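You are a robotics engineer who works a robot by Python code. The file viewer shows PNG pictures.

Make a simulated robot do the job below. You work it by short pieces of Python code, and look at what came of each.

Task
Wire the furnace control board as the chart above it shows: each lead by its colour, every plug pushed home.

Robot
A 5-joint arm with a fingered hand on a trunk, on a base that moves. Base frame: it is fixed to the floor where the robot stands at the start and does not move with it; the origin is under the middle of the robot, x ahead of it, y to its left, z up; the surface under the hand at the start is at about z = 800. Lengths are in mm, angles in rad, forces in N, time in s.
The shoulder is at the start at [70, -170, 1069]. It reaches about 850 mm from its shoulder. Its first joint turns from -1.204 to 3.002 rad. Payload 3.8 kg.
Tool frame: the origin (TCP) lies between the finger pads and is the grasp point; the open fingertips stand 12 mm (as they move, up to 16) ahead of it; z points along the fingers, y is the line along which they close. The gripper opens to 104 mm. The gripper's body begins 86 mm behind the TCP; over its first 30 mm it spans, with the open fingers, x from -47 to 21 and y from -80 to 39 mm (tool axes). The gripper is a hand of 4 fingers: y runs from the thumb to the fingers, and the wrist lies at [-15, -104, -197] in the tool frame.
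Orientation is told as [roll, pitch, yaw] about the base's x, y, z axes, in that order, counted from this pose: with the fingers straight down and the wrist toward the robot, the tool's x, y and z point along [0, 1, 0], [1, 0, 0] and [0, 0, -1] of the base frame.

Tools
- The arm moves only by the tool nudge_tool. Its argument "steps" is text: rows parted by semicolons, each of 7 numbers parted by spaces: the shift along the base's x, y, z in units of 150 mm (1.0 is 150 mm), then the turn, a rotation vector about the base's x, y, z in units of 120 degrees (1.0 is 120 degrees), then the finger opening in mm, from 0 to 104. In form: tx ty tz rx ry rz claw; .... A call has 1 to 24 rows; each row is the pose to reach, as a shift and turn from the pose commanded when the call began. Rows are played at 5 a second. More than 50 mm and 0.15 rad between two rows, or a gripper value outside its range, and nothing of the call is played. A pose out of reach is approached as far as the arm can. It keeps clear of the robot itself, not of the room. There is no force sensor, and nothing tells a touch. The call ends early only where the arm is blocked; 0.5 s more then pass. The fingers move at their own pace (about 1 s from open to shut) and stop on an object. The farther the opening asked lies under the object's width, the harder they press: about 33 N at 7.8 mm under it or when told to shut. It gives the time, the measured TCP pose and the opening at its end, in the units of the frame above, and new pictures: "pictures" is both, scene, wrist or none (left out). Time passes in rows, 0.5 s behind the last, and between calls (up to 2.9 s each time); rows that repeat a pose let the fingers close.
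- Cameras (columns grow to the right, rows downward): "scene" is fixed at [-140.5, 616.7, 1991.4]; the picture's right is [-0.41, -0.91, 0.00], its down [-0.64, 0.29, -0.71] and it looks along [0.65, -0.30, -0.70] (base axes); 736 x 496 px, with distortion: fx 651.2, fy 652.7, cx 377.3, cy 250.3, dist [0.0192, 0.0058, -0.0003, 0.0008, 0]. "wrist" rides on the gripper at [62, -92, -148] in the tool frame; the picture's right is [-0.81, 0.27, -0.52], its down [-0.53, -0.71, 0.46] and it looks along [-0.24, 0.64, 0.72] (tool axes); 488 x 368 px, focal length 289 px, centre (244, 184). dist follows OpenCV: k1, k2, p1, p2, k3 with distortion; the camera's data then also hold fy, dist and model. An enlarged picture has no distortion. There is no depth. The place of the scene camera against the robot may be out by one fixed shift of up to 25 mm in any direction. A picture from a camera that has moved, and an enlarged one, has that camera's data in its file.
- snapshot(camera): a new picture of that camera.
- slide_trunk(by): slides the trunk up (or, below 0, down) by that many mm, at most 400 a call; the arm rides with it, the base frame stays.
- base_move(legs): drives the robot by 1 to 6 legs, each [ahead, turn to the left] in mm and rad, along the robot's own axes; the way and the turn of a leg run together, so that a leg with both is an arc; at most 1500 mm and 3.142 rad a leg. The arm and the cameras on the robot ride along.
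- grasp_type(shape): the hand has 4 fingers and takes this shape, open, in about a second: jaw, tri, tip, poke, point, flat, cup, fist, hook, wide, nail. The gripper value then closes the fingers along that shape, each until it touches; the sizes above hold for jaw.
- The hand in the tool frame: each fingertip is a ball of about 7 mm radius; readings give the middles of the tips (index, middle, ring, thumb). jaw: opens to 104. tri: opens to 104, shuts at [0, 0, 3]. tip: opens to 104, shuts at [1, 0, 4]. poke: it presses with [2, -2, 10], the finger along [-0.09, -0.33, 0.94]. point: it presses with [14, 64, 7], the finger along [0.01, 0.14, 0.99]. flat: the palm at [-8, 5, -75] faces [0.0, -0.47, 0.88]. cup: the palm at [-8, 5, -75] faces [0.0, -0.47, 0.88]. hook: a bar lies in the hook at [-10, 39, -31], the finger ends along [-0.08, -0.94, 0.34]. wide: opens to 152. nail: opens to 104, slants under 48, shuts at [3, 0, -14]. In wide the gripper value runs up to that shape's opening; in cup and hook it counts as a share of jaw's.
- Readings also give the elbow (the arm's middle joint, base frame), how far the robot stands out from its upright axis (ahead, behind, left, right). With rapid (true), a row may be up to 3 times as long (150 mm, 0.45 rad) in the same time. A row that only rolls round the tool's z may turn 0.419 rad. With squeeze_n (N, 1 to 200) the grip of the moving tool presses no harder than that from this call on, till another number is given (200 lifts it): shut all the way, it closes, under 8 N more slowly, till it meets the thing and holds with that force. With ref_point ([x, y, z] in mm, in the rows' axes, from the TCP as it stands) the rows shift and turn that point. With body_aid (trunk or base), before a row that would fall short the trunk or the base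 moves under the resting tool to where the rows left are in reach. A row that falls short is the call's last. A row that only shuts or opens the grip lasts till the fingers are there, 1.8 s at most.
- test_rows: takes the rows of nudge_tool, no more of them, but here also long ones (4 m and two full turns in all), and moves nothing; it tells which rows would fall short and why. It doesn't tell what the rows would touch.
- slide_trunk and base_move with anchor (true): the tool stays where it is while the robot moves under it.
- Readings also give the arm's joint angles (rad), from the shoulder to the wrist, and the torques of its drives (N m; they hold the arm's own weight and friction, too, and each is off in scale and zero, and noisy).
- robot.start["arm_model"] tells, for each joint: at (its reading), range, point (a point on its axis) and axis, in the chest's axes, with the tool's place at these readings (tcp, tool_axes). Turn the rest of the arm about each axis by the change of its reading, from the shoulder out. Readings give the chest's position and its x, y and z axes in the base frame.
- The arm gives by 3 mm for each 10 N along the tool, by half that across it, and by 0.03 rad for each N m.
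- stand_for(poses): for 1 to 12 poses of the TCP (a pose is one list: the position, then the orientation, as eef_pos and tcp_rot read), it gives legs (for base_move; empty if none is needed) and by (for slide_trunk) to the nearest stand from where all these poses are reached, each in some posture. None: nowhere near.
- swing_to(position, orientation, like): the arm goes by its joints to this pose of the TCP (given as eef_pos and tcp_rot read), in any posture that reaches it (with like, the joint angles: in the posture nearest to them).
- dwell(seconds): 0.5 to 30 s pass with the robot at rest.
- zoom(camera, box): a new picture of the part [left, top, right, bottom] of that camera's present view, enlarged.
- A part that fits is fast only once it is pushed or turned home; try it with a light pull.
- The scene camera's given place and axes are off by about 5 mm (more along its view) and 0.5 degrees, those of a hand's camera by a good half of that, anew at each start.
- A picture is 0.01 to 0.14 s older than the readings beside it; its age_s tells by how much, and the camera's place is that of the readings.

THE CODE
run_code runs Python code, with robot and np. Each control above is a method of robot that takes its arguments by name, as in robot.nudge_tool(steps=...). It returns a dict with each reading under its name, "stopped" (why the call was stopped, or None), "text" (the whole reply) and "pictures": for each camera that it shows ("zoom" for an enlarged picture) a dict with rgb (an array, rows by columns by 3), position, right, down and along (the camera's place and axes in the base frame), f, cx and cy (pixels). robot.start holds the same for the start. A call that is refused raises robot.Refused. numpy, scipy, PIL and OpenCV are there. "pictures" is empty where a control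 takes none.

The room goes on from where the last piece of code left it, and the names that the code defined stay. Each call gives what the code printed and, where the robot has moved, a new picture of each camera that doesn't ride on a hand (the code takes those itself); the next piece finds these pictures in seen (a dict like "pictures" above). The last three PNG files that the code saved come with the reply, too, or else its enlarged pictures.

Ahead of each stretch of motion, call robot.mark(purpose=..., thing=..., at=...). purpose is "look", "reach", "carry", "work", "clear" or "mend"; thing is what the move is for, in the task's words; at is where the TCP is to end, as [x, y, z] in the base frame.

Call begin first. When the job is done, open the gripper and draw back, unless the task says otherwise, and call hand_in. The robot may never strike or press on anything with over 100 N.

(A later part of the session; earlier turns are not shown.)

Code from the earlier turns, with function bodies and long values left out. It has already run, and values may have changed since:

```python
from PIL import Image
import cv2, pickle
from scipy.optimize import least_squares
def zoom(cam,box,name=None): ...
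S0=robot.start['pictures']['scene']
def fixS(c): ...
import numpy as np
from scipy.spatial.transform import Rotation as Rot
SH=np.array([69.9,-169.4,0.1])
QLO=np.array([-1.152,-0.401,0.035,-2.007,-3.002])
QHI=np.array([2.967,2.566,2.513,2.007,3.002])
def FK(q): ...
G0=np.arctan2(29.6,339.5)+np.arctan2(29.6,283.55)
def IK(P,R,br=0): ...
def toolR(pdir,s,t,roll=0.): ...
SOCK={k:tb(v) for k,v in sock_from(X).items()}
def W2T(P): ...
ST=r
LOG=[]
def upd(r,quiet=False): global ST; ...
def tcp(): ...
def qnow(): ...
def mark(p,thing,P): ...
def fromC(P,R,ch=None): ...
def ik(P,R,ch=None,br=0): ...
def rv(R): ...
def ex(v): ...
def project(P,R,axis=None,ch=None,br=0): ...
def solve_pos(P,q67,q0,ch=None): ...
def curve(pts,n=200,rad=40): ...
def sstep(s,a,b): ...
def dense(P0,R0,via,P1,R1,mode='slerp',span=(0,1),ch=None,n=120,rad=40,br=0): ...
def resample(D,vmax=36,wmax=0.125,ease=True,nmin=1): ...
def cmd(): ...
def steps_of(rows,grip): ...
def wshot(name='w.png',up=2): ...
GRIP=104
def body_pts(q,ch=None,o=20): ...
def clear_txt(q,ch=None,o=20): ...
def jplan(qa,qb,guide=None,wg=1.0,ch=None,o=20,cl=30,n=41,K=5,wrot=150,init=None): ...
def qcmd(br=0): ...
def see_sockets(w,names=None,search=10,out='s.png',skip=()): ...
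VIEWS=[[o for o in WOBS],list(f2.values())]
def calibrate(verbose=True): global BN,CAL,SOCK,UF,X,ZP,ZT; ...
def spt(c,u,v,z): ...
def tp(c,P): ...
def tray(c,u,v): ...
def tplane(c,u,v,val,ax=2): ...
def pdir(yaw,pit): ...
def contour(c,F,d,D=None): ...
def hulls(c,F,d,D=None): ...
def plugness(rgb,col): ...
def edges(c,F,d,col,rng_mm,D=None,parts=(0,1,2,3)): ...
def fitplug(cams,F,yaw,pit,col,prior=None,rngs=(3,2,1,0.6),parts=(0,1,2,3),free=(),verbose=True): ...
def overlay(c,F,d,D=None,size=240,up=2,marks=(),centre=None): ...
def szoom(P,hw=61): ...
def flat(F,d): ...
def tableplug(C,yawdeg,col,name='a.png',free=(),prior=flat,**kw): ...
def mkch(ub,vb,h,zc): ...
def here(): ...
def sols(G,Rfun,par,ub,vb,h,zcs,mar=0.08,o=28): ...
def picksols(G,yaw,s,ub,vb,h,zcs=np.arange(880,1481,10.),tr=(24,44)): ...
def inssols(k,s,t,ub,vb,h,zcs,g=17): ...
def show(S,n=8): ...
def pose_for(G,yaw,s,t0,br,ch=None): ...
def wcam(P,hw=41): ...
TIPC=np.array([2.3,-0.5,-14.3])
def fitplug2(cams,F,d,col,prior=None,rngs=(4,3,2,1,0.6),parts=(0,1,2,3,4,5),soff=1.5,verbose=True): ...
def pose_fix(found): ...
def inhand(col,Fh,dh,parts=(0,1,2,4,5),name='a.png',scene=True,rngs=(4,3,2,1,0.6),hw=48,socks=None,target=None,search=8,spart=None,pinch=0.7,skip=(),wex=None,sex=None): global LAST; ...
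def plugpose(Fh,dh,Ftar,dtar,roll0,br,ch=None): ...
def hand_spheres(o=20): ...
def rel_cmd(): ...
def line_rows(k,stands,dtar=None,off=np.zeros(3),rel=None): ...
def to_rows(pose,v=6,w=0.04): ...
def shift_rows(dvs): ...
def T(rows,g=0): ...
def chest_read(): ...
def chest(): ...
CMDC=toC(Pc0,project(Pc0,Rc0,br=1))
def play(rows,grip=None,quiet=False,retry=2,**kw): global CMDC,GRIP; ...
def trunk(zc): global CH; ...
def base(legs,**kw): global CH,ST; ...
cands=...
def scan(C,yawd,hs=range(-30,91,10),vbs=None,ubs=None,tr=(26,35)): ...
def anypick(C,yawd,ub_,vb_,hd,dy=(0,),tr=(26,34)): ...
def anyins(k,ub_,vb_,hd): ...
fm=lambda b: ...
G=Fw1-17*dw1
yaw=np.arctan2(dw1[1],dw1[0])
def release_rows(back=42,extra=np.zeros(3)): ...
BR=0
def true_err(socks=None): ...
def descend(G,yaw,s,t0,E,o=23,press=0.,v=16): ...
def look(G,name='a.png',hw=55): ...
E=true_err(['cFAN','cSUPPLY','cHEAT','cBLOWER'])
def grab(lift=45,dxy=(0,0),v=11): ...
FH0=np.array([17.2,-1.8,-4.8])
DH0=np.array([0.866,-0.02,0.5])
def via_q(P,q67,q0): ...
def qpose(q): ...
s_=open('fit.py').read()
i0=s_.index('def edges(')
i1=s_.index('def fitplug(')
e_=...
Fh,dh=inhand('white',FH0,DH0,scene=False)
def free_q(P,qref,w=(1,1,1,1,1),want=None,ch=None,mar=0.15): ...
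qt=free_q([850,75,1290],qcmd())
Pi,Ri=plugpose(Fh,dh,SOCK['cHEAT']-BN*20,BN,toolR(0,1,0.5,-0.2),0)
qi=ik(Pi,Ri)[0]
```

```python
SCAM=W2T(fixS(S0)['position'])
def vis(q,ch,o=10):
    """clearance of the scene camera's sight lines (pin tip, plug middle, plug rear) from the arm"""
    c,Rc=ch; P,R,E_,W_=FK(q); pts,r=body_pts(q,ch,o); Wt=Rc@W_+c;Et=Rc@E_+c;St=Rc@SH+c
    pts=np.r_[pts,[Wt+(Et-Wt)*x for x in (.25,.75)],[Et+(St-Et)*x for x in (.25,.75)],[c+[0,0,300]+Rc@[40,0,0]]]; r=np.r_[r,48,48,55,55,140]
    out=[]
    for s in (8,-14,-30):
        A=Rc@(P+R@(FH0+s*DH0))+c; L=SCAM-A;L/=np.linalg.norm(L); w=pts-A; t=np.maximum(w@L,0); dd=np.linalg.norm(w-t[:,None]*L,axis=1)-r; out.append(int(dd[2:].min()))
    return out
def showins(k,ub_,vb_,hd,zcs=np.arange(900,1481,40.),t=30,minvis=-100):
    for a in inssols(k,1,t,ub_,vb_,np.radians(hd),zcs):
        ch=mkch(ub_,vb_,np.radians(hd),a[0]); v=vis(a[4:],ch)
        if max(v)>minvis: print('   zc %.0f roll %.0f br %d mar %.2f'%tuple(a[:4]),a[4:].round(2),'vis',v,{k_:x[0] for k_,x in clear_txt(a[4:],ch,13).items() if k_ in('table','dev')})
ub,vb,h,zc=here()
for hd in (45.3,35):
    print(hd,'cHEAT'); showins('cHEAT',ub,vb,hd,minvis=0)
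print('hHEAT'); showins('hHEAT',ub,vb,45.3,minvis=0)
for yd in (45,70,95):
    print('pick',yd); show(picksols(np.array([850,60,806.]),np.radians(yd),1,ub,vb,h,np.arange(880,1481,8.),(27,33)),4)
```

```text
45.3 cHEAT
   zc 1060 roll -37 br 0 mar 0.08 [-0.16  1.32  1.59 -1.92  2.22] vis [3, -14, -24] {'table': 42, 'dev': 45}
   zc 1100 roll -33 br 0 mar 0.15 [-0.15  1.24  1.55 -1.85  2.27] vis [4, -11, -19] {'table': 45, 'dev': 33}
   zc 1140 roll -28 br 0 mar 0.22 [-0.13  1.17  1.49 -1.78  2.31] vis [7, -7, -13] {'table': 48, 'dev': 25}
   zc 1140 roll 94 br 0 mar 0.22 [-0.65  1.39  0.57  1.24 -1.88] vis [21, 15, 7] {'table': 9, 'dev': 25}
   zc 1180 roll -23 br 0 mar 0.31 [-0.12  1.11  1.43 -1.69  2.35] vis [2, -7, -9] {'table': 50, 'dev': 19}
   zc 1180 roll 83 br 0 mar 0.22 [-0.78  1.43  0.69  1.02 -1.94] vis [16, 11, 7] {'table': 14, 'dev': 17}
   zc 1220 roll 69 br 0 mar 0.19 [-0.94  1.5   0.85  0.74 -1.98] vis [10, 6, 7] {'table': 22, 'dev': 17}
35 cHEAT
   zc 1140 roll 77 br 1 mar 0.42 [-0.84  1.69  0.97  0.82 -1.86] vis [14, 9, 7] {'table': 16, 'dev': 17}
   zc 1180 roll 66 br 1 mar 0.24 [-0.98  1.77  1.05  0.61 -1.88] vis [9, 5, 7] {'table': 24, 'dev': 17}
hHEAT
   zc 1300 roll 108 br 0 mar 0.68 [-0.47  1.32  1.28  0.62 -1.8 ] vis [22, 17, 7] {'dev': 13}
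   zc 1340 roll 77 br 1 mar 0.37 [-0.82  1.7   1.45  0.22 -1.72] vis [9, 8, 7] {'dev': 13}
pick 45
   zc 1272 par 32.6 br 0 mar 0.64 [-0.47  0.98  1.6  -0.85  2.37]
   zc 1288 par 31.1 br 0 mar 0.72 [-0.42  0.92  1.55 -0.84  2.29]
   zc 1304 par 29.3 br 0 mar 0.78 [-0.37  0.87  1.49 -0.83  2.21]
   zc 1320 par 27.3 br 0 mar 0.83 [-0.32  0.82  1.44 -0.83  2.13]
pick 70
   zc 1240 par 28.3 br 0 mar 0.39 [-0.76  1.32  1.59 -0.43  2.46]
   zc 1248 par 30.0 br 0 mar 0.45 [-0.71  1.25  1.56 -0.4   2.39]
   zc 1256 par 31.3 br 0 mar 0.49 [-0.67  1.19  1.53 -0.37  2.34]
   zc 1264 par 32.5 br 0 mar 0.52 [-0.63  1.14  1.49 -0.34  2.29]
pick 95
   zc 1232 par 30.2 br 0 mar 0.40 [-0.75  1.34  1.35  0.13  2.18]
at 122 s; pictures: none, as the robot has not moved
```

```python
for k in ('cHEAT','hHEAT','RETURN'):
  for hd in (0,15,30,45):
    line=f'{k} h{hd}: '
    for dv in (-350,-250,-150,-50,50,150,250):
        vb_=SOCK[k][1]+dv; S=inssols(k,1,30,200,vb_,np.radians(hd),np.arange(1000,1481,80.)); S=S[S[:,8]>0]
        if len(S):
            a=S[S[:,3].argmax()]; line+=f' | dv{dv} z{a[0]:.0f} r{a[1]:.0f} m{a[3]:.2f} {vis(a[4:],mkch(200,vb_,np.radians(hd),a[0]))}'
    print(line)
```

```text
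cHEAT h0:  | dv-50 z1240 r57 m0.11 [5, 1, 7] | dv50 z1240 r49 m0.25 [3, -1, 7] | dv150 z1240 r41 m0.39 [1, -2, 7] | dv250 z1240 r33 m0.53 [1, -2, 6]
cHEAT h15:  | dv-250 z1160 r66 m0.10 [9, 5, 7] | dv-150 z1240 r58 m0.23 [6, 2, 7] | dv-50 z1320 r50 m0.36 [3, -1, 7] | dv50 z1240 r40 m0.51 [1, -2, 7] | dv150 z1320 r32 m0.64 [2, -2, 6] | dv250 z1320 r23 m0.64 [4, 0, 5]
cHEAT h30:  | dv-350 z1080 r66 m0.24 [9, 5, 7] | dv-250 z1240 r58 m0.36 [6, 2, 7] | dv-150 z1240 r49 m0.49 [2, -1, 7] | dv-50 z1320 r40 m0.62 [1, -2, 7] | dv50 z1320 r30 m0.62 [2, -1, 6] | dv150 z1320 r20 m0.63 [2, 0, 5] | dv250 z1320 r10 m0.71 [-18, -23, -21]
cHEAT h45:  | dv-350 z1080 r57 m0.36 [5, 1, 7] | dv-250 z1240 r47 m0.41 [2, -1, 7] | dv-150 z1320 r38 m0.46 [1, -2, 6] | dv-50 z1320 r26 m0.52 [3, 0, 6] | dv50 z1400 r20 m0.52 [3, 0, 5] | dv150 z1400 r11 m0.54 [-17, -22, -20] | dv250 z1320 r-6 m0.54 [-20, -27, -33]
hHEAT h0:  | dv-50 z1400 r57 m0.11 [0, 1, 7] | dv50 z1400 r49 m0.25 [-2, 0, 7] | dv150 z1400 r41 m0.39 [-2, 0, 6] | dv250 z1400 r33 m0.53 [0, -1, -4]
hHEAT h15:  | dv-250 z1320 r66 m0.10 [4, 4, 7] | dv-150 z1400 r58 m0.23 [0, 1, 7] | dv-50 z1480 r50 m0.36 [-2, 0, 7] | dv50 z1400 r40 m0.51 [-2, 0, 6] | dv150 z1480 r32 m0.63 [0, 1, 5] | dv250 z1480 r24 m0.61 [-11, -14, -15]
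hHEAT h30:  | dv-350 z1240 r66 m0.24 [4, 4, 7] | dv-250 z1400 r58 m0.36 [0, 1, 7] | dv-150 z1400 r49 m0.49 [-2, 0, 7] | dv-50 z1480 r40 m0.61 [-2, 0, 6] | dv50 z1480 r30 m0.67 [0, 2, 5] | dv150 z1480 r20 m0.66 [-11, -8, -2] | dv250 z1480 r11 m0.74 [-39, -28, -22]
hHEAT h45:  | dv-350 z1240 r57 m0.35 [0, 1, 7] | dv-250 z1400 r47 m0.41 [-2, 0, 7] | dv-150 z1480 r38 m0.46 [-1, 0, 6] | dv-50 z1480 r27 m0.52 [0, 3, 5] | dv50 z1480 r16 m0.53 [-25, -19, -12] | dv150 z1480 r5 m0.55 [-38, -27, -20] | dv250 z1480 r-5 m0.54 [-22, -31, -31]
RETURN h0:  | dv-50 z1000 r50 m0.08 [6, 2, 7] | dv50 z1400 r49 m0.25 [6, 2, 7] | dv150 z1400 r41 m0.39 [3, 0, 7] | dv250 z1400 r33 m0.53 [1, -2, 7]
RETURN h15:  | dv-250 z1320 r65 m0.10 [13, 8, 7] | dv-50 z1480 r49 m0.37 [6, 2, 7] | dv50 z1400 r40 m0.51 [2, 0, 7] | dv150 z1480 r32 m0.63 [1, -2, 7] | dv250 z1480 r24 m0.60 [1, -2, 6]
RETURN h30:  | dv-350 z1080 r64 m0.24 [12, 8, 7] | dv-150 z1400 r49 m0.49 [6, 2, 7] | dv-50 z1480 r40 m0.61 [2, 0, 7] | dv50 z1480 r30 m0.67 [1, -2, 7] | dv150 z1480 r20 m0.67 [2, -1, 6] | dv250 z1480 r11 m0.75 [3, 0, 5]
RETURN h45:  | dv-250 z1400 r47 m0.41 [5, 1, 7] | dv-150 z1480 r38 m0.46 [2, -1, 7] | dv-50 z1480 r27 m0.52 [1, -2, 6] | dv50 z1480 r16 m0.53 [3, 0, 5] | dv150 z1480 r5 m0.56 [-7, -11, -9] | dv250 z1480 r-5 m0.55 [-32, -40, -33]
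at 122 s; pictures: none, as the robot has not moved
```

```python
src8=r'''
def qsolve(q0,P,pt=np.zeros(3),R=None,axis=None,adir=None,ch=None,wR=1.0):
    """joints near q0: tool point pt at P, and either tool axis along adir or orientation nearest R"""
    c,Rc=ch or chest(); Pc_=Rc.T@(np.asarray(P,float)-c); q=np.array(q0,float); I5=np.vstack([np.zeros(5),np.eye(5)*1e-5])
    if R is not None: Rd=Rc.T@R
    if adir is not None: ad=Rc.T@np.asarray(adir,float)
    for it in range(60):
        p,Rq,_,_=FK(q+I5); r=p+Rq@pt-Pc_
        r=np.c_[r,(200*(Rq@axis-ad)) if axis is not None else wR*(Rq-Rd).reshape(6,9)]
        J=(r[1:]-r[0]).T/1e-5; d=-np.linalg.solve(J.T@J+1e-6*np.eye(5),J.T@r[0]); n=np.abs(d).max()
        q+=d*min(1,0.15/max(n,1e-12))
        if n<1e-6: break
    return q,float(np.linalg.norm(r[0] if axis is not None else r[0][:3]))
def qpose(q,ch=None): return fromC(*FK(q)[:2],ch)
def cmd(): return qpose(QC)
def qline(qa,via,qb,n=60,rad=30,span=(0,1),ch=None):
    """TCP along a rounded polyline, orientation blended; list of joints"""
    Pa,Ra=qpose(qa,ch);Pb,Rb=qpose(qb,ch); C=curve([Pa]+list(via)+[Pb],n,rad); w=sstep(np.linspace(0,1,n),*span); d=rv(Rb@Ra.T); q=qa; out=[]
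    for P,x in zip(C,w): q,e=qsolve(q,P,R=ex(d*x)@Ra,ch=ch); out.append(q)
    if np.abs(out[-1]-qb).max()>0.02: print('qline: ends in another posture',out[-1],qb)
    return np.array(out)
def qto(P,via=(),q0=None,R=None,**kw):
    q0=QC if q0 is None else q0; R=qpose(q0,kw.get('ch'))[1] if R is None else R
    q=q0
    for p in curve([qpose(q0,kw.get('ch'))[0],P],6)[1:]: q,e=qsolve(q,p,R=R,ch=kw.get('ch'))
    return qline(q0,via,q,**kw)
def jp(qa,qb,**kw): return np.array([d[2] for d in jplan(qa,qb,**kw)])
def qrows(Q,vmax=38,wmax=0.13,ease=True,jmax=0.2):
    P,R,_,_=FK(Q); dP=np.linalg.norm(np.diff(P,axis=0),axis=1); dR=np.linalg.norm(Rot.from_matrix(R[1:]@np.swapaxes(R[:-1],1,2)).as_rotvec(),axis=1)
    c=np.r_[0,np.cumsum(np.maximum.reduce([dP/vmax,dR/wmax,np.abs(np.diff(Q,axis=0)).max(1)/jmax])+1e-9)]; L=c[-1]
    n=max(1,int(np.ceil(L+(1.3 if ease and L>1.5 else 0)))); w=np.ones(n)
    if ease and n>=3:
        w[0]=0.55; w[-1]=0.35
        if n>=5: w[-2]=0.8
    t=np.cumsum(w)/w.sum()*L
    return [np.array([np.interp(x,c,Q[:,i]) for i in range(5)]) for x in t]
def qcheck(Q,o=20,ch=None,n=7):
    Q=np.array(Q); print('margins',np.minimum(Q-QLO,QHI-Q).min(0).round(2),'clear',clear_txt(Q,ch,o),'path',[tuple(int(x) for x in qpose(Q[i],ch)[0]) for i in np.linspace(0,len(Q)-1,n).astype(int)])
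def go(Q,grip=None,quiet=False,retry=2,**kw):
    global QC,GRIP
    g=np.array(np.broadcast_to(GRIP if grip is None else grip,(len(Q),)),float)
    nch=int(np.ceil(len(Q)/24)); k=int(np.ceil(len(Q)/nch))
    for i in range(0,len(Q),k):
        qq=Q[i:i+k]; gg=g[i:i+k]
        r=robot.nudge_tool(steps=steps_of([qpose(q) for q in qq],gg),**kw); upd(r,True); P,R=tcp()
        if 'out of reach' in r['text']:
            import re
            line=[x for x in r['text'].split('\n') if 'out of reach' in x][0]; print('!!',line)
            j=int(re.search(r'row (\d+)',line).group(1))-1
            if j>0: QC=qq[j-1]
            GRIP=float(gg[j])
            if np.linalg.norm(P-cmd()[0])>np.linalg.norm(P-qpose(qq[j])[0])+2: QC=qq[j]; j+=1
            if i+j>=len(Q): return True
            if retry and "can't take that pose" in line and np.linalg.norm(P-cmd()[0])<9:
                return go(Q[i+j:],g[i+j:],quiet,retry-1,**kw)
            QC=qsolve(qnow(),P,R=R)[0]; return False
        QC=np.array(qq[-1]); GRIP=float(gg[-1])
        if not quiet: print('t',r['clock'],'tcp',P.round(1),'open',r['opening'],'q',qnow().round(2),'meas-cmd',(P-cmd()[0]).round(1),(rv(R@cmd()[1].T)*1000).round(0),'dq',np.abs(qnow()-QC).max().round(3))
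        if r['stopped']:
            print('!!',r['text']); QC=qsolve(qnow(),P,R=R)[0]; return False
    return True
def qplug(q0,Fh,dh,F,d,ch=None):
    q,e=qsolve(q0,F,pt=Fh,axis=dh,adir=d,ch=ch)
    if e>0.05: print('qplug residual',e)
    return q
def qpick(q0,G,yaw,s,ch=None):
    y=np.array([np.sin(yaw),-np.cos(yaw),0])*s; q,e=qsolve(q0,G,pt=TIPC,axis=np.array([0,1.,0]),adir=y,ch=ch)
    if e>0.05: print('qpick residual',e)
    R=qpose(q,ch)[1]; return q,float(np.degrees(np.arcsin(R[:,2]@pdir(yaw,0))))
'''
QC=IK(*CMDC,0)[0]
open('jq.py','w').write(src8); exec(src8)
chh=mkch(ub,vb,h,1470)
for P in ([800,-30,1330],[780,20,1330],[760,60,1330],[820,60,1330],[740,-20,1330]):
    q=free_q(P,QC,w=(.3,.3,.3,1,3),ch=chh); print(P,q,qpose(q,chh)[0],qpose(q,chh)[1]@dh)
NB=(185,20,np.radians(30))
showins('cHEAT',NB[0],NB[1],30,np.arange(1240,1481,40.),minvis=-5)
for yd in (60,70,80): print('pick',yd); show(picksols(np.array([850,60,806.]),np.radians(yd),1,*NB,np.arange(880,1481,8.),(27,33)),4)
for k in ('G2','G1'):
  for hd in (25,30,35,40):
    print(k,hd); show(picksols(np.r_[cands[k][0],806.],np.radians(cands[k][1]),1,NB[0],NB[1],np.radians(hd),np.arange(880,1481,8.),(27,33)),2)
```

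```text
[800, -30, 1330] [-0.605  1.585  2.138 -2.123 -0.241] [ 803.571  -28.837 1327.69 ] [-0.359 -0.842 -0.403]
[780, 20, 1330] [-0.559  1.588  2.357 -2.11  -0.23 ] [ 782.998   21.967 1327.806] [-0.218 -0.841 -0.495]
[760, 60, 1330] [-0.531  1.595  2.517 -2.071 -0.187] [ 764.166   61.009 1327.856] [-0.099 -0.801 -0.59 ]
[820, 60, 1330] [-0.463  1.629  2.325 -1.921  0.22 ] [ 820.815   60.589 1329.504] [ 0.016 -0.511 -0.859]
[740, -20, 1330] [-0.697  1.58   2.351 -2.299 -0.304] [ 744.874  -17.29  1325.517] [-0.379 -0.884 -0.275]
   zc 1240 roll 22 br 0 mar 0.41 [ 0.47  0.48  1.38 -1.59  2.19] vis [4, 0, 5] {'table': 51, 'dev': 17}
   zc 1280 roll 24 br 0 mar 0.52 [ 0.44  0.46  1.28 -1.47  2.22] vis [4, 0, 5] {'table': 50, 'dev': 17}
   zc 1320 roll 25 br 0 mar 0.66 [ 0.44  0.44  1.16 -1.34  2.24] vis [3, 0, 5] {'table': 50, 'dev': 17}
   zc 1360 roll 27 br 0 mar 0.63 [ 0.45  0.42  1.01 -1.19  2.25] vis [3, 0, 6] {'table': 49, 'dev': 17}
   zc 1400 roll 28 br 0 mar 0.43 [ 0.49  0.39  0.81 -1.01  2.25] vis [2, -1, 6] {'table': 48, 'dev': 17}
   zc 1440 roll 30 br 0 mar 0.08 [ 0.6   0.37  0.46 -0.76  2.23] vis [2, -1, 6] {'table': 46, 'dev': 17}
pick 60
pick 70
   zc 1304 par 27.3 br 0 mar 0.66 [ 0.22  0.26  1.34 -0.82  1.08]
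   zc 1344 par 29.4 br 0 mar 0.64 [ 0.24  0.25  1.16 -0.63  1.09]
   zc 1384 par 31.1 br 0 mar 0.56 [ 0.28  0.23  0.94 -0.43  1.09]
   zc 1424 par 32.2 br 0 mar 0.21 [ 0.4   0.21  0.58 -0.17  1.07]
pick 80
G2 25
G2 30
   zc 1064 par 32.4 br 1 mar 0.25 [-0.85  2.32  1.99  0.81  1.53]
   zc 1088 par 27.3 br 1 mar 0.27 [-0.88  2.3   2.02  0.69  1.45]
G2 35
   zc 1128 par 33.0 br 1 mar 0.14 [-1.02  2.2   1.92  0.74  1.43]
   zc 1144 par 28.1 br 1 mar 0.12 [-1.04  2.18  1.95  0.63  1.35]
G2 40
G1 25
   zc 1056 par 32.1 br 1 mar 0.25 [-0.83  2.32  1.95  0.86  1.54]
   zc 1080 par 27.5 br 1 mar 0.27 [-0.87  2.31  1.97  0.74  1.46]
G1 30
   zc 1128 par 31.5 br 1 mar 0.14 [-1.02  2.2   1.88  0.76  1.41]
   zc 1136 par 29.1 br 1 mar 0.13 [-1.02  2.19  1.9   0.7   1.38]
G1 35
G1 40
at 122 s; pictures: none, as the robot has not moved
```

```python
showins('cHEAT',ub,vb,14,np.arange(1200,1401,40.),minvis=-50); showins('hHEAT',ub,vb,14,np.arange(1200,1481,40.),minvis=-50)
for yd in (40,50,60): print('pick',yd); show(picksols(np.array([850,60,806.]),np.radians(yd),1,ub,vb,np.radians(14),np.arange(880,1481,8.),(27,33)),3)
trunk(1300)
r=base([[0,np.radians(14)-here()[2]]],anchor=True); print(r['text'])
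P,R=tcp(); QC=qsolve(qnow(),P,R=R)[0]; print(QC,qnow())
```

```text
zc 1200 roll 19 br 0 mar 0.52 [ 0.66  0.46  1.19 -1.48  1.85] vis [2, 0, 4] {'table': 52, 'dev': 17}
   zc 1240 roll 20 br 0 mar 0.64 [ 0.64  0.44  1.1  -1.37  1.88] vis [3, 0, 5] {'table': 51, 'dev': 17}
   zc 1280 roll 21 br 0 mar 0.61 [ 0.63  0.42  0.98 -1.24  1.89] vis [4, 1, 5] {'table': 51, 'dev': 17}
   zc 1320 roll 23 br 0 mar 0.44 [ 0.65  0.4   0.82 -1.09  1.9 ] vis [4, 0, 5] {'table': 51, 'dev': 17}
   zc 1360 roll 24 br 0 mar 0.18 [ 0.72  0.38  0.55 -0.89  1.89] vis [4, 0, 5] {'table': 50, 'dev': 17}
   zc 1200 roll 41 br 0 mar 0.10 [ 0.95  0.12  1.36 -1.9   2.07] vis [-2, 0, 6] {'dev': 13}
   zc 1240 roll 41 br 0 mar 0.18 [ 0.88  0.12  1.35 -1.82  2.07] vis [-2, 0, 6] {'dev': 13}
   zc 1280 roll 41 br 0 mar 0.27 [ 0.81  0.11  1.32 -1.73  2.08] vis [-2, 0, 6] {'dev': 13}
   zc 1320 roll 41 br 0 mar 0.37 [ 0.76  0.11  1.27 -1.63  2.09] vis [-2, 0, 6] {'dev': 13}
   zc 1360 roll 41 br 0 mar 0.48 [ 0.72  0.11  1.2  -1.52  2.09] vis [-2, 0, 6] {'dev': 13}
   zc 1400 roll 41 br 0 mar 0.49 [ 0.69  0.1   1.11 -1.4   2.1 ] vis [-2, 0, 6] {'dev': 13}
   zc 1440 roll 41 br 0 mar 0.49 [ 0.68  0.1   0.99 -1.27  2.1 ] vis [-2, 0, 6] {'dev': 13}
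   zc 1480 roll 41 br 0 mar 0.44 [ 0.7   0.1   0.82 -1.11  2.1 ] vis [-2, 0, 6] {'dev': 13}
pick 40
pick 50
   zc 1168 par 27.2 br 0 mar 0.70 [ 0.33  0.3   1.66 -1.27  1.11]
   zc 1208 par 29.7 br 0 mar 0.69 [ 0.28  0.29  1.58 -1.1   1.15]
   zc 1248 par 32.5 br 0 mar 0.68 [ 0.25  0.28  1.46 -0.92  1.18]
pick 60
t 123.0 stopped: None | tcp [840.576  22.995 877.2  ] open 7.6 | q [-0.145  0.846  1.655 -1.768  2.623] | chest [ 181.387  198.823 1300.   ] h 45.32
t 124.0 stopped: None | tcp [841.156  21.781 876.8  ] open 7.6 | q [-0.136  0.843  1.658 -1.773  2.618] | chest [ 182.467  197.51  1300.   ] h 44.98
clock: 124.0
eef_pos: [768.8, 342.0, 876.8]
tcp_rot: [0.566, -0.058, -1.251]
opening: 7.6
shape: nail
fingertips: [[3.4, 10.1, -12.8], [-7.7, -3.4, -54.8], [-25.3, -5.6, -61.3], [3.1, -13.3, -14.8]]
joint angles: [-0.136, 0.843, 0.0, 1.658, 0.0, -1.773, 2.618]
joint torques: [6.4, 13.82, -0.97, 3.57, -0.12, -0.44, -0.02]
elbow: [509.2, 154.4, 1072.7]
trunk travel left (down, up): [-753.0, 187.0]
robot x, y, heading: [89.4, 253.6, 1.18]
stands out: [425.0, 272.0, 309.0, 619.0]
chest position: [93.0, 252.3, 1300.0]
chest axes: [[0.383, 0.9238, -0.0002], [-0.9238, 0.383, 0.0002], [0.0003, 0.0001, 1.0]]
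cut short: leg 1
[-0.138  0.842  1.657 -1.77   2.619] [-0.136  0.843  1.658 -1.773  2.618]
at 124 s; pictures: scene
```

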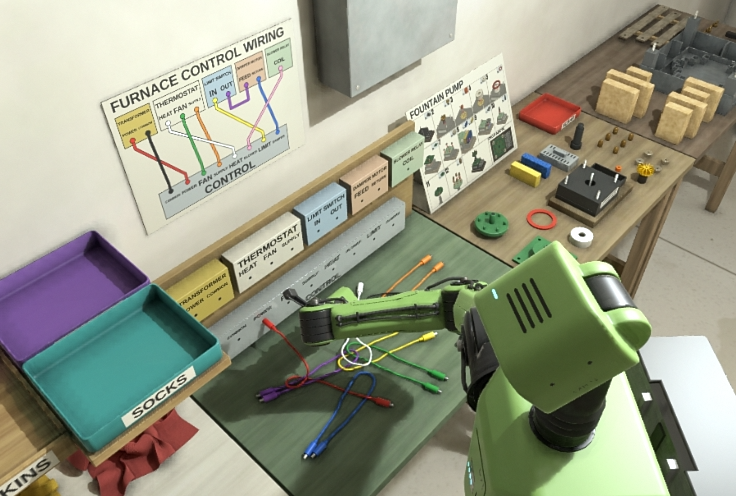

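```python
CH=mkch(181.4,198.4,np.radians(44.98),1300); QC=qsolve(qnow(),tcp()[0],R=tcp()[1])[0]
ub,vb,h,zc=here(); H2=np.radians(14); ch2=mkch(ub,vb,H2,zc)
for P in ([830,190,1100],[830,190,1140],[850,200,1160]):
    q=free_q(P,QC,w=(.3,.3,.3,1,1.5)); print(P,q,qpose(q)[0],qpose(q)[1]@dh,clear_txt(q),'after turn',qpose(q,ch2)[0],clear_txt(q,ch2))
```

```text
[830, 190, 1100] [-0.097  1.082  2.329 -1.797  2.619] [ 830.  190. 1100.] [0.742 0.4   0.538] {} after turn [ 733.152 -142.661 1100.   ] {}
[830, 190, 1140] [-0.765  2.084  2.373 -1.859  2.351] [ 830.148  190.018 1139.951] [ 0.372  0.849 -0.375] {'shelf': (56, 12)} after turn [ 733.288 -142.722 1139.951] {}
[850, 200, 1160] [ 0.02   1.129  2.328 -1.792  2.619] [ 850.  200. 1160.] [0.672 0.373 0.64 ] {} after turn [ 755.446 -144.383 1160.   ] {}
at 124 s; pictures: none, as the robot has not moved
```

```python
q1=free_q([850,200,1160],QC,w=(.3,.3,.3,1,1.5)); Q=jp(QC,q1,guide=[[815,40,1000]],wg=1,o=10); qcheck(Q,10)
ok=go(qrows(Q,34),0,squeeze_n=10)
Image.fromarray(zoom('scene',[220,200,460,400])['rgb']).save('a.png')
if ok:
    base([[0,H2-h]])
    qt=free_q([862,70,1300],QC,w=(.3,.3,.3,1,1)); qt[4]=2.1; qt=free_q([862,70,1300],qt,w=(.3,.3,.3,1,1)); print(qt,qpose(qt)[1]@dh)
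    Q=jp(QC,qt,guide=[[800,-60,1290]],wg=1.5,o=10); qcheck(Q,10)
    Image.fromarray(zoom('scene',[270,180,510,400])['rgb']).save('b.png')
```

```text
margins [0.89 1.24 0.19 0.06 0.24] clear {} path [(841, 21, 876), (833, 36, 929), (828, 57, 982), (830, 86, 1029), (835, 122, 1075), (842, 160, 1117), (850, 200, 1159)]
t 127.2 tcp [ 849.5  199.6 1162.5] open 6.9 q [ 0.03  1.12  2.33 -1.8   2.6 ] meas-cmd [-0.5 -0.4  2.5] [-1. -0.  2.] dq 0.015
t 129.4 stopped: None | tcp [ 756.454 -144.568 1161.7  ] open 6.8 | q [ 0.031  1.121  2.327 -1.798  2.606] | chest [ 182.69   197.526 1300.   ] h 14.04
[ 0.778  0.351  2.123 -1.74   2.1  ] [ 0.635 -0.046  0.771]
margins [1.17 0.75 0.16 0.15 0.38] clear {} path [(756, -144, 1159), (770, -118, 1198), (784, -89, 1236), (800, -57, 1267), (820, -17, 1286), (840, 24, 1295), (861, 70, 1299)]
at 130 s; pictures: scene, a.png, b.png
```

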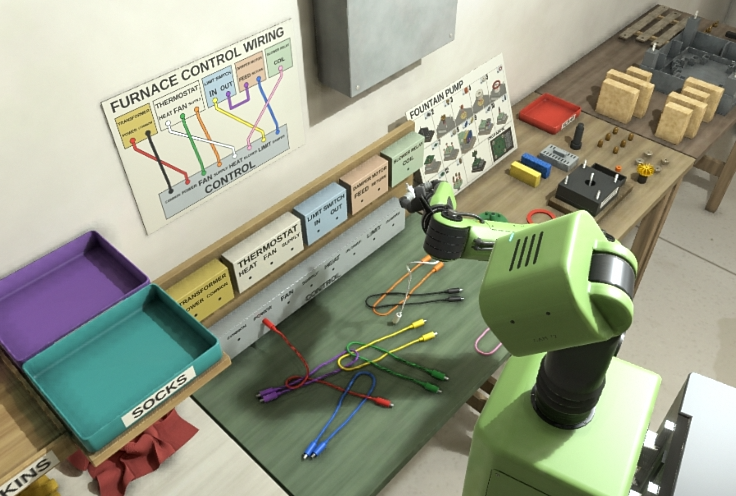

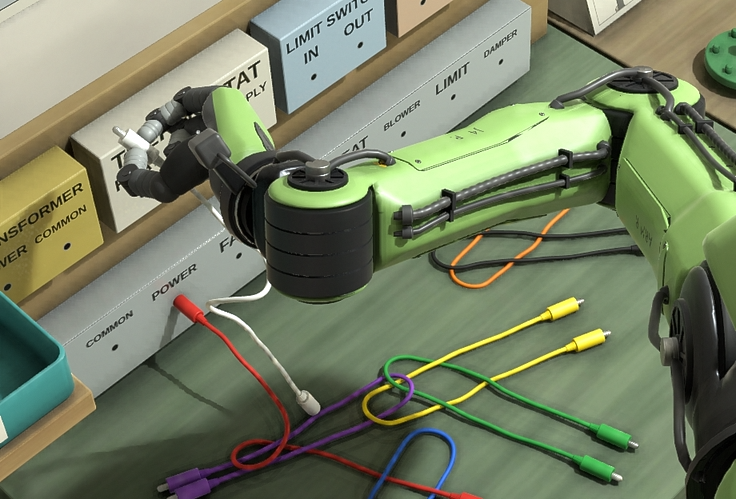

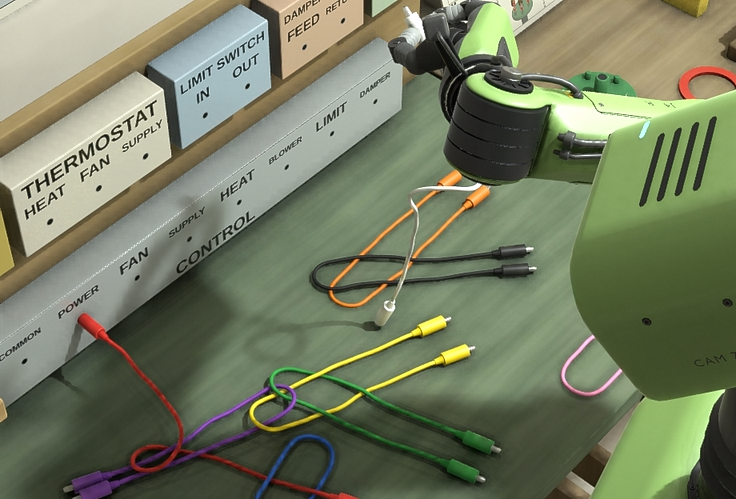

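```python
z=zoom('scene',[270,180,510,400]); print(spt(z,380,324,803),cmd()[0])
qt=free_q([872,55,1215],np.array([0.6,0.4,2.1,-1.75,2.2]),w=(.3,.3,.3,1,1)); print(qt,qpose(qt)[1]@dh)
Q=jp(QC,qt,guide=[[785,-105,1215]],wg=1.5,o=10); qcheck(Q,10)
go(qrows(Q,26),0)
z=zoom('scene',[230,190,440,400],'a.png'); w=wshot()
```

```text
[747.859 -98.948 803.   ] [ 756.997 -144.82  1160.   ]
[ 0.663  0.363  2.049 -1.745  2.2  ] [ 0.752 -0.134  0.646]
margins [1.17 0.76 0.18 0.19 0.38] clear {} path [(756, -144, 1159), (773, -119, 1186), (792, -89, 1204), (811, -55, 1212), (832, -18, 1214), (851, 17, 1214), (871, 54, 1214)]
t 132.9 tcp [ 870.5   55.2 1218. ] open 6.5 q [ 0.67  0.36  2.05 -1.75  2.2 ] meas-cmd [-1.5  0.2  3. ] [ 4. -2.  0.] dq 0.004
at 133 s; pictures: scene, a.png, w.png
```

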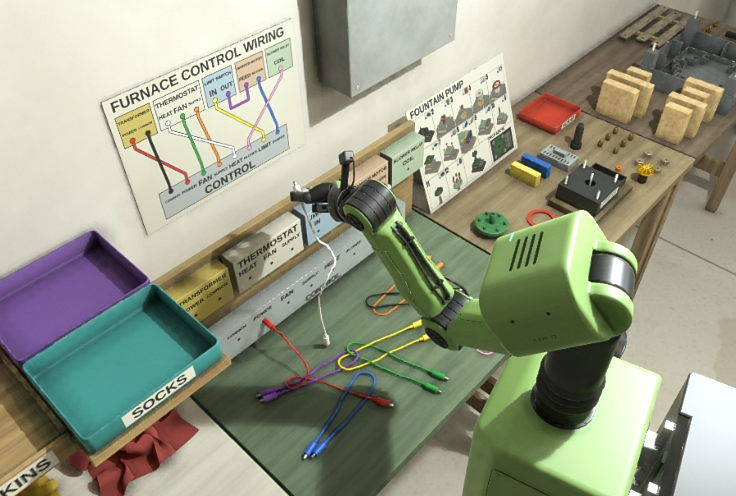

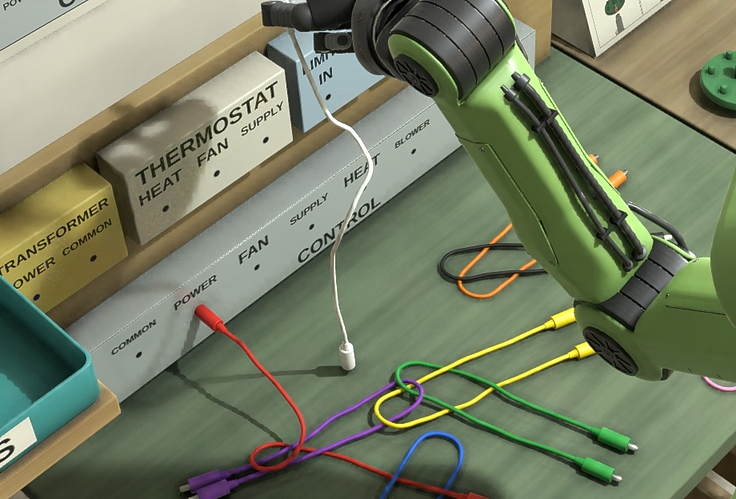

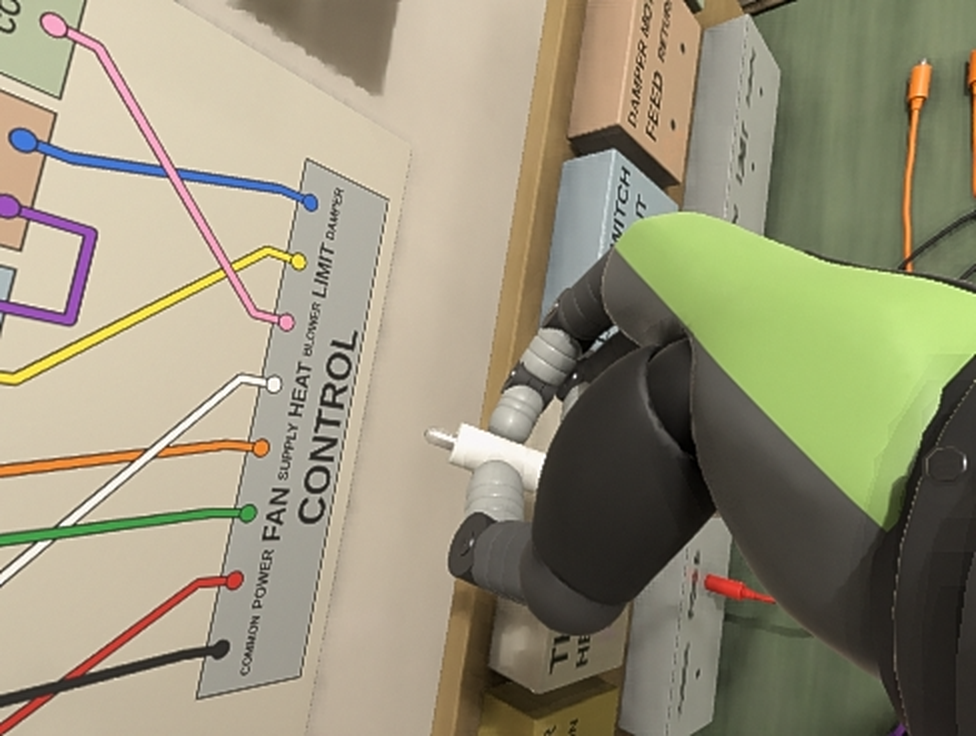

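```python
print(spt(z,349,372,812))
Fh,dh=inhand('white',Fh,dh,scene=True)
def qins(k,stand,q0,Fh_=None,dh_=None): return qplug(q0,Fh if Fh_ is None else Fh_,dh if dh_ is None else dh_,SOCK[k]-BN*stand,BN)
qi=qins('cHEAT',19,np.array([0.63,0.42,0.98,-1.24,1.89])); print(qi,clear_txt(qi,o=10),vis(qi,CH))
qa_=qto([922,78,1225])[-1]
Q1=qline(QC,[],qa_,n=15)
Q2=jp(qa_,qi,guide=[[885,35,1180],[825,-35,1100],[790,-85,990],[830,-92,900]],wg=4,o=10,K=7)
Q=np.r_[Q1,Q2]; qcheck(Q,10,n=12)
```

```text
[809.587  62.526 812.   ]
F [ 872.49   47.43 1233.92] yaw,pitch [-20.1  48.5] scene off [-0.1   0.17] sd [0.3  0.03 0.31] [0.3 0.7] n [52, 38] rms 0.92
in hand [16.78 -1.31 -5.88] t 13.7 side -1.9 grip at -15.0 axis-tips [-1.1  0.5  4.7]
[ 0.804  0.411  0.695 -1.354  1.681] {'table': (56, 0), 'strip': (27, 1), 'dev': (-14, 12), 'back': (27, 12), 'wall': (50, 12)} [-4, 2, 6]
margins [1.53 0.7  0.46 0.06 0.8 ] clear {'table': (56, 0), 'strip': (27, 1), 'dev': (-14, 12), 'back': (27, 12), 'wall': (50, 12)} path [(871, 54, 1214), (921, 77, 1225), (896, 48, 1193), (872, 19, 1162), (847, -8, 1128), (827, -34, 1091), (812, -55, 1053), (802, -72, 1008), (807, -84, 962), (827, -88, 918), (862, -85, 882), (901, -79, 855)]
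at 135 s; pictures: a.png
```

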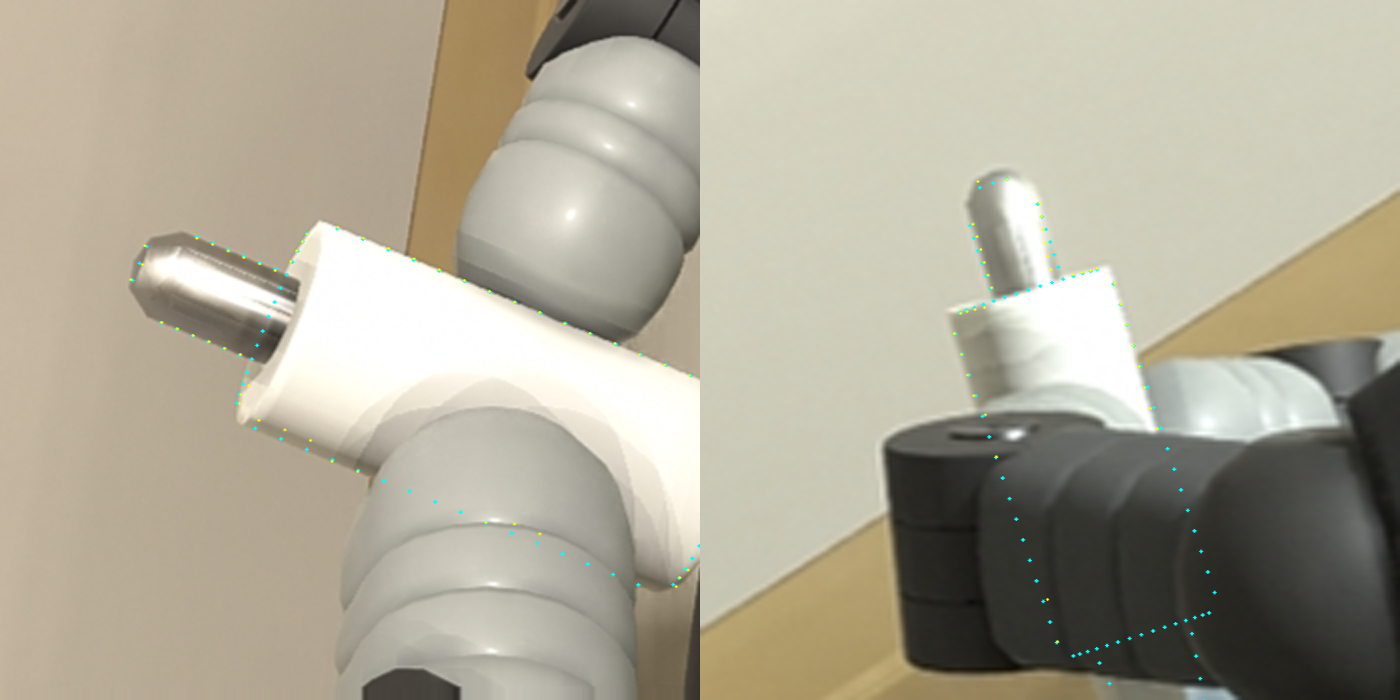

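```python
G=np.array([868,-42,806.]); res=[]
for yd in (30,35,40,45):
    qg,t=qpick(np.array([0.3,0.45,1.3,-0.9,1.3]),G,np.radians(yd),1); print(yd,t,qg,clear_txt(qg,o=10)); res.append((abs(t-31.5),yd,qg))
_,yd,qg=min(res,key=lambda x:x[0])
qh=qto(qpose(qg)[0]+[-12,-8,45],q0=qg)[-1]
qa_=qto([924,66,1225])[-1]
Q1=qline(QC,[],qa_,n=15)
Q2=jp(qa_,qh,guide=[[885,22,1180],[825,-45,1090],[805,-70,960]],wg=4,o=10,K=7)
Q=np.r_[Q1,Q2]; qcheck(Q,10,n=12); rows=qrows(Q,26); print(len(rows))
mark('mend','white lead plug',qpose(qg)[0])
go(rows,0,squeeze_n=5)
z=zoom('scene',[250,240,430,400],'a.png'); w=wshot()
```

```text
qpick residual 39.53293452629602
30 33.12150105980963 [ 0.205  0.407  1.36  -0.9    1.497] {'table': (16, 0), 'strip': (67, 3)}
qpick residual 20.839754708498898
35 42.86166641741316 [ 0.179  0.417  1.251 -0.6    1.557] {'table': (4, 7), 'strip': (57, 2)}
40 34.33611259431595 [ 0.271  0.4    1.155 -0.669  1.371] {'table': (-1, 0), 'strip': (39, 3)}
45 22.036084920847774 [ 0.347  0.387  1.131 -0.847  1.148] {'table': (-1, 1), 'strip': (31, 3), 'back': (73, 3)}
margins [1.23 0.72 0.44 0.26 0.8 ] clear {'table': (61, 0), 'wall': (75, 0)} path [(871, 54, 1214), (923, 65, 1225), (900, 39, 1197), (878, 14, 1168), (857, -8, 1137), (838, -29, 1104), (825, -45, 1068), (816, -56, 1026), (812, -61, 983), (814, -59, 939), (823, -49, 897), (835, -37, 857)]
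21
t 140.8 tcp [833.6 -35.4 859.1] open 6.5 q [ 0.16  0.46  1.56 -1.06  1.54] meas-cmd [-1.7  1.8  2. ] [ 1. -0. -4.] dq 0.006
at 141 s; pictures: scene, a.png, w.png
```

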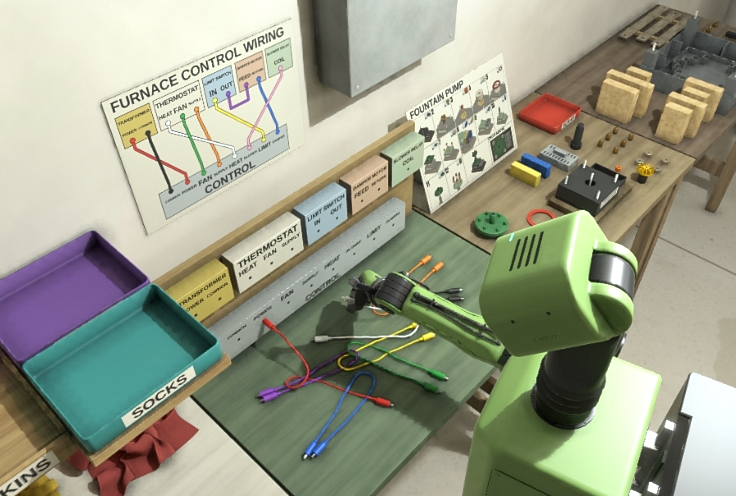

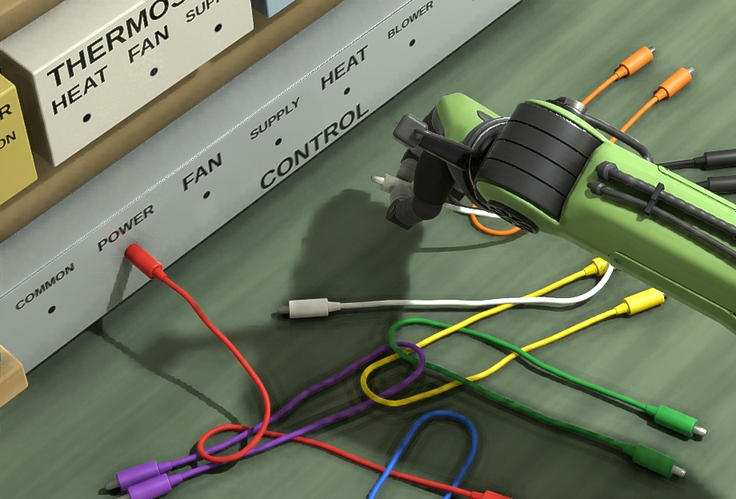

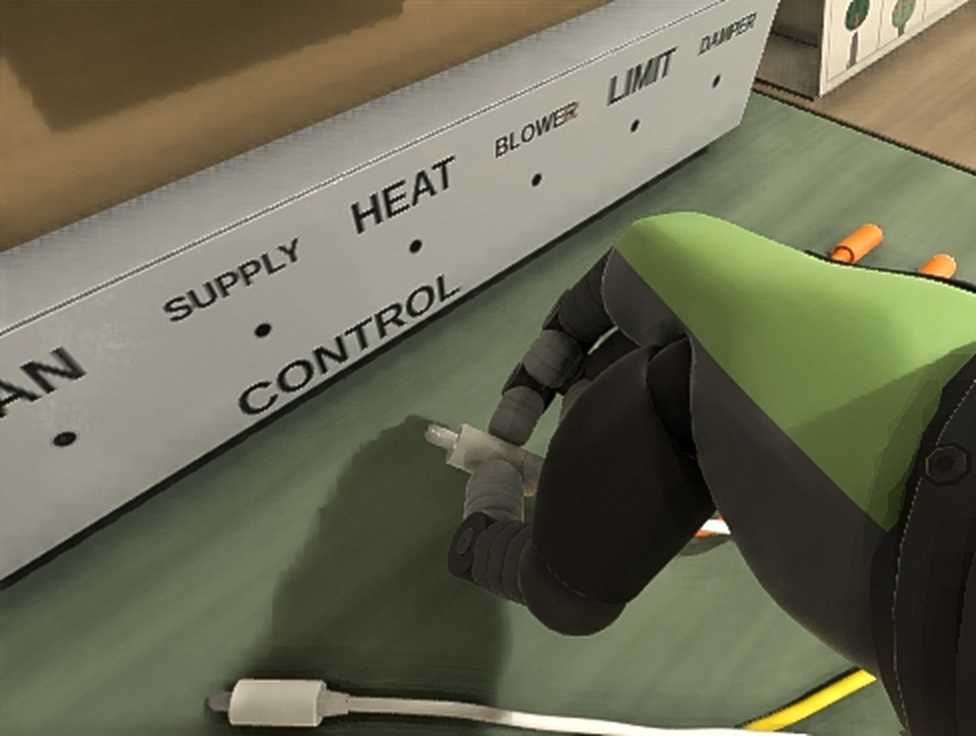

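```python
def qsolve(q0,P,pt=np.zeros(3),R=None,axis=None,adir=None,ch=None,wR=1.0):
    c,Rc=ch or chest(); Pc_=Rc.T@(np.asarray(P,float)-c); q=np.array(q0,float); I5=np.vstack([np.zeros(5),np.eye(5)*1e-5])
    if R is not None: Rd=Rc.T@R
    if adir is not None: ad=Rc.T@np.asarray(adir,float)
    def res(Q,w):
        p,Rq,_,_=FK(Q); return np.c_[p+Rq@pt-Pc_,(200*(Rq@axis-ad)) if axis is not None else w*(Rq-Rd).reshape(-1,9)]
    for w in ((None,) if axis is not None else (100,10,1)):
        lam=10. if w in(None,100) else 1e-3
        for it in range(100):
            r=res(q+I5,w); J=(r[1:]-r[0]).T/1e-5; c0=r[0]@r[0]
            for k in range(12):
                d=-np.linalg.solve(J.T@J+lam*np.eye(5),J.T@r[0]); d*=min(1,0.2/max(np.abs(d).max(),1e-12)); r1=res((q+d)[None],w)[0]
                if r1@r1<=c0+1e-12: lam=max(lam/5,1e-8); break
                lam=lam*6+1e-6
            else: break
            q+=d
            if np.abs(d).max()<1e-6: break
    r=res(q[None],1)[0]
    return q,float(np.linalg.norm(r if axis is not None else r[:3]))
Fh,dh=inhand('white',Fh,dh,socks=[],scene=True)
VIEWS.append(LAST['found'])
for yd in (38,40,41,42):
    qg,t=qpick(QC,G,np.radians(yd),1); print(yd,t,qg,clear_txt(qg,o=10))
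Fw2,dw2,im=tableplug((845,75),55,'white','b.png')
```

```text
cFAN off mm [ 0.15 -1.37] size mm [4.8 8.3] dist 190
cSUPPLY off mm [ 0.32 -1.39] size mm [4.9 6.9] dist 219
cHEAT off mm [ 0.41 -1.33] size mm [4.5 6.6] dist 247
cBLOWER off mm [ 0.45 -1.22] size mm [3.9 6.9] dist 276
cLIMIT off mm [ 0.38 -1.12] size mm [3.4 7.3] dist 304
cDAMPER off mm [ 0.32 -0.98] size mm [2.9 7.7] dist 332
pose fix [-0.38  0.93 -0.91] [-1.8  0.8 -0.2] rms 0.37 ['cFAN', 'cSUPPLY', 'cHEAT', 'cBLOWER', 'cLIMIT', 'cDAMPER']
F [842.24 -29.22 875.37] yaw,pitch [34.3 22. ] scene off [-0.19  0.02] sd [0.24 0.13 0.4 ] [0.6 0.9] n [47, 41] rms 0.63
in hand [18.14 -0.5  -8.63] t 11.4 side -2.6 grip at -15.5 axis-tips [-0.4  1.6  2.4]
qpick residual 1.7474117975815684
38 46.46829681165185 [ 0.218  0.41   1.12  -0.43   1.542] {'table': (-6, 7), 'strip': (43, 2)}
40 34.33611259430558 [ 0.271  0.4    1.155 -0.669  1.371] {'table': (-1, 0), 'strip': (39, 3)}
41 30.73407969797415 [ 0.292  0.396  1.153 -0.729  1.312] {'table': (-1, 0), 'strip': (37, 3), 'back': (79, 3)}
42 27.996092777488037 [ 0.309  0.393  1.149 -0.77   1.264] {'table': (-1, 0), 'strip': (35, 3), 'back': (77, 3)}
F [850.875  94.243 807.63 ] yaw,pitch [73.5  0. ] [] sd [0.45 0.26 0.17] [1.3 0.6] n [11] rms 0.64
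at 141 s; pictures: s.png, a.png, b.png
```

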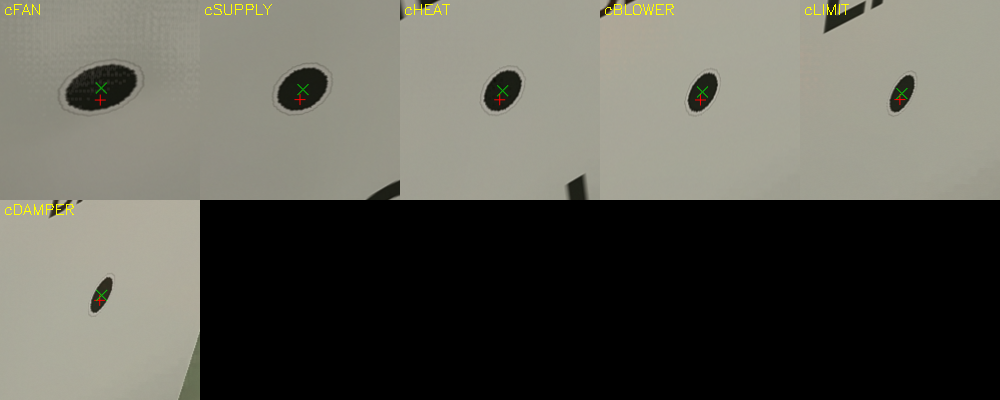

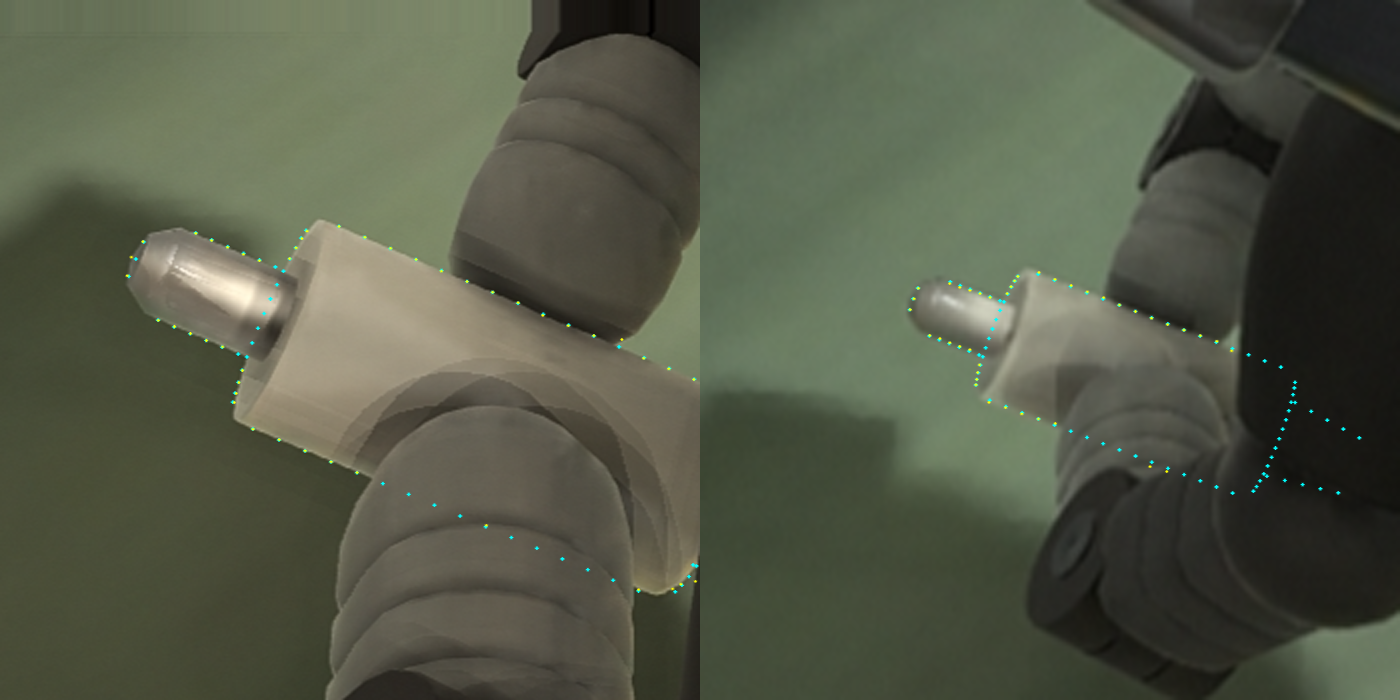

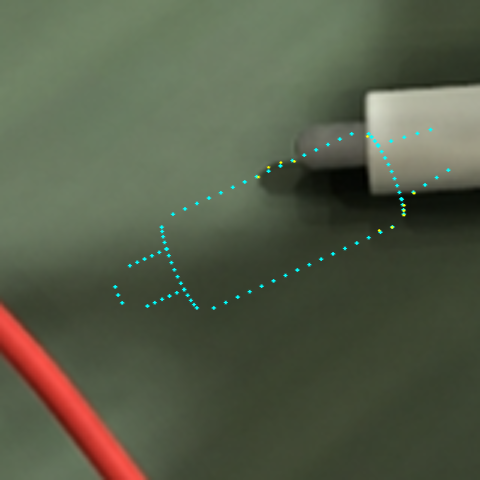

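```python
E=LAST['P']-cmd()[0]; print(E)
def qdown(qg,v=14,q0=None):
    q0=QC if q0 is None else q0
    Pg=qpose(qg)[0]; up=lambda dz:qsolve(qg,Pg+[0,0,dz],R=qpose(qg)[1])[0]
    return qrows(qline(q0,[],up(15),n=25),v,0.1,ease=False)+[up(7),up(2.5),qg]
qg,t=qpick(QC,G-E+[0,0,0.3],np.radians(40.3),1); print(t)
go(qdown(qg)+[qg],0,squeeze_n=2)
print(ST['fingertips'],ST['joint torques'])
Fh,dh=inhand('white',FH0,DH0,scene=True)
```

```text
[-2.121  2.694  1.116]
32.13292727768129
t 142.8 tcp [874.  -40.8 795.4] open 6.8 q [ 0.29  0.4   1.15 -0.71  1.34] meas-cmd [-0.7  0.7  3.5] [-0. -3. -0.] dq 0.015
[[3.6, 10.6, -13.5], [-7.8, -3.2, -52.1], [-25.0, -6.8, -60.6], [3.9, -12.9, -16.7]] [9.6, 9.12, -1.34, 4.3, -0.12, 0.19, -0.07]
F [880.36 -31.   807.78] yaw,pitch [41.4  1.1] scene off [-1.06 -0.62] sd [0.24 0.14 0.39] [0.4 0.6] n [51, 49] rms 0.78
in hand [16.03 -3.32 -4.53] t 31.2 side -1.1 grip at -16.0 axis-tips [-1.4 -1.9  2.3]
at 143 s; pictures: scene, a.png
```

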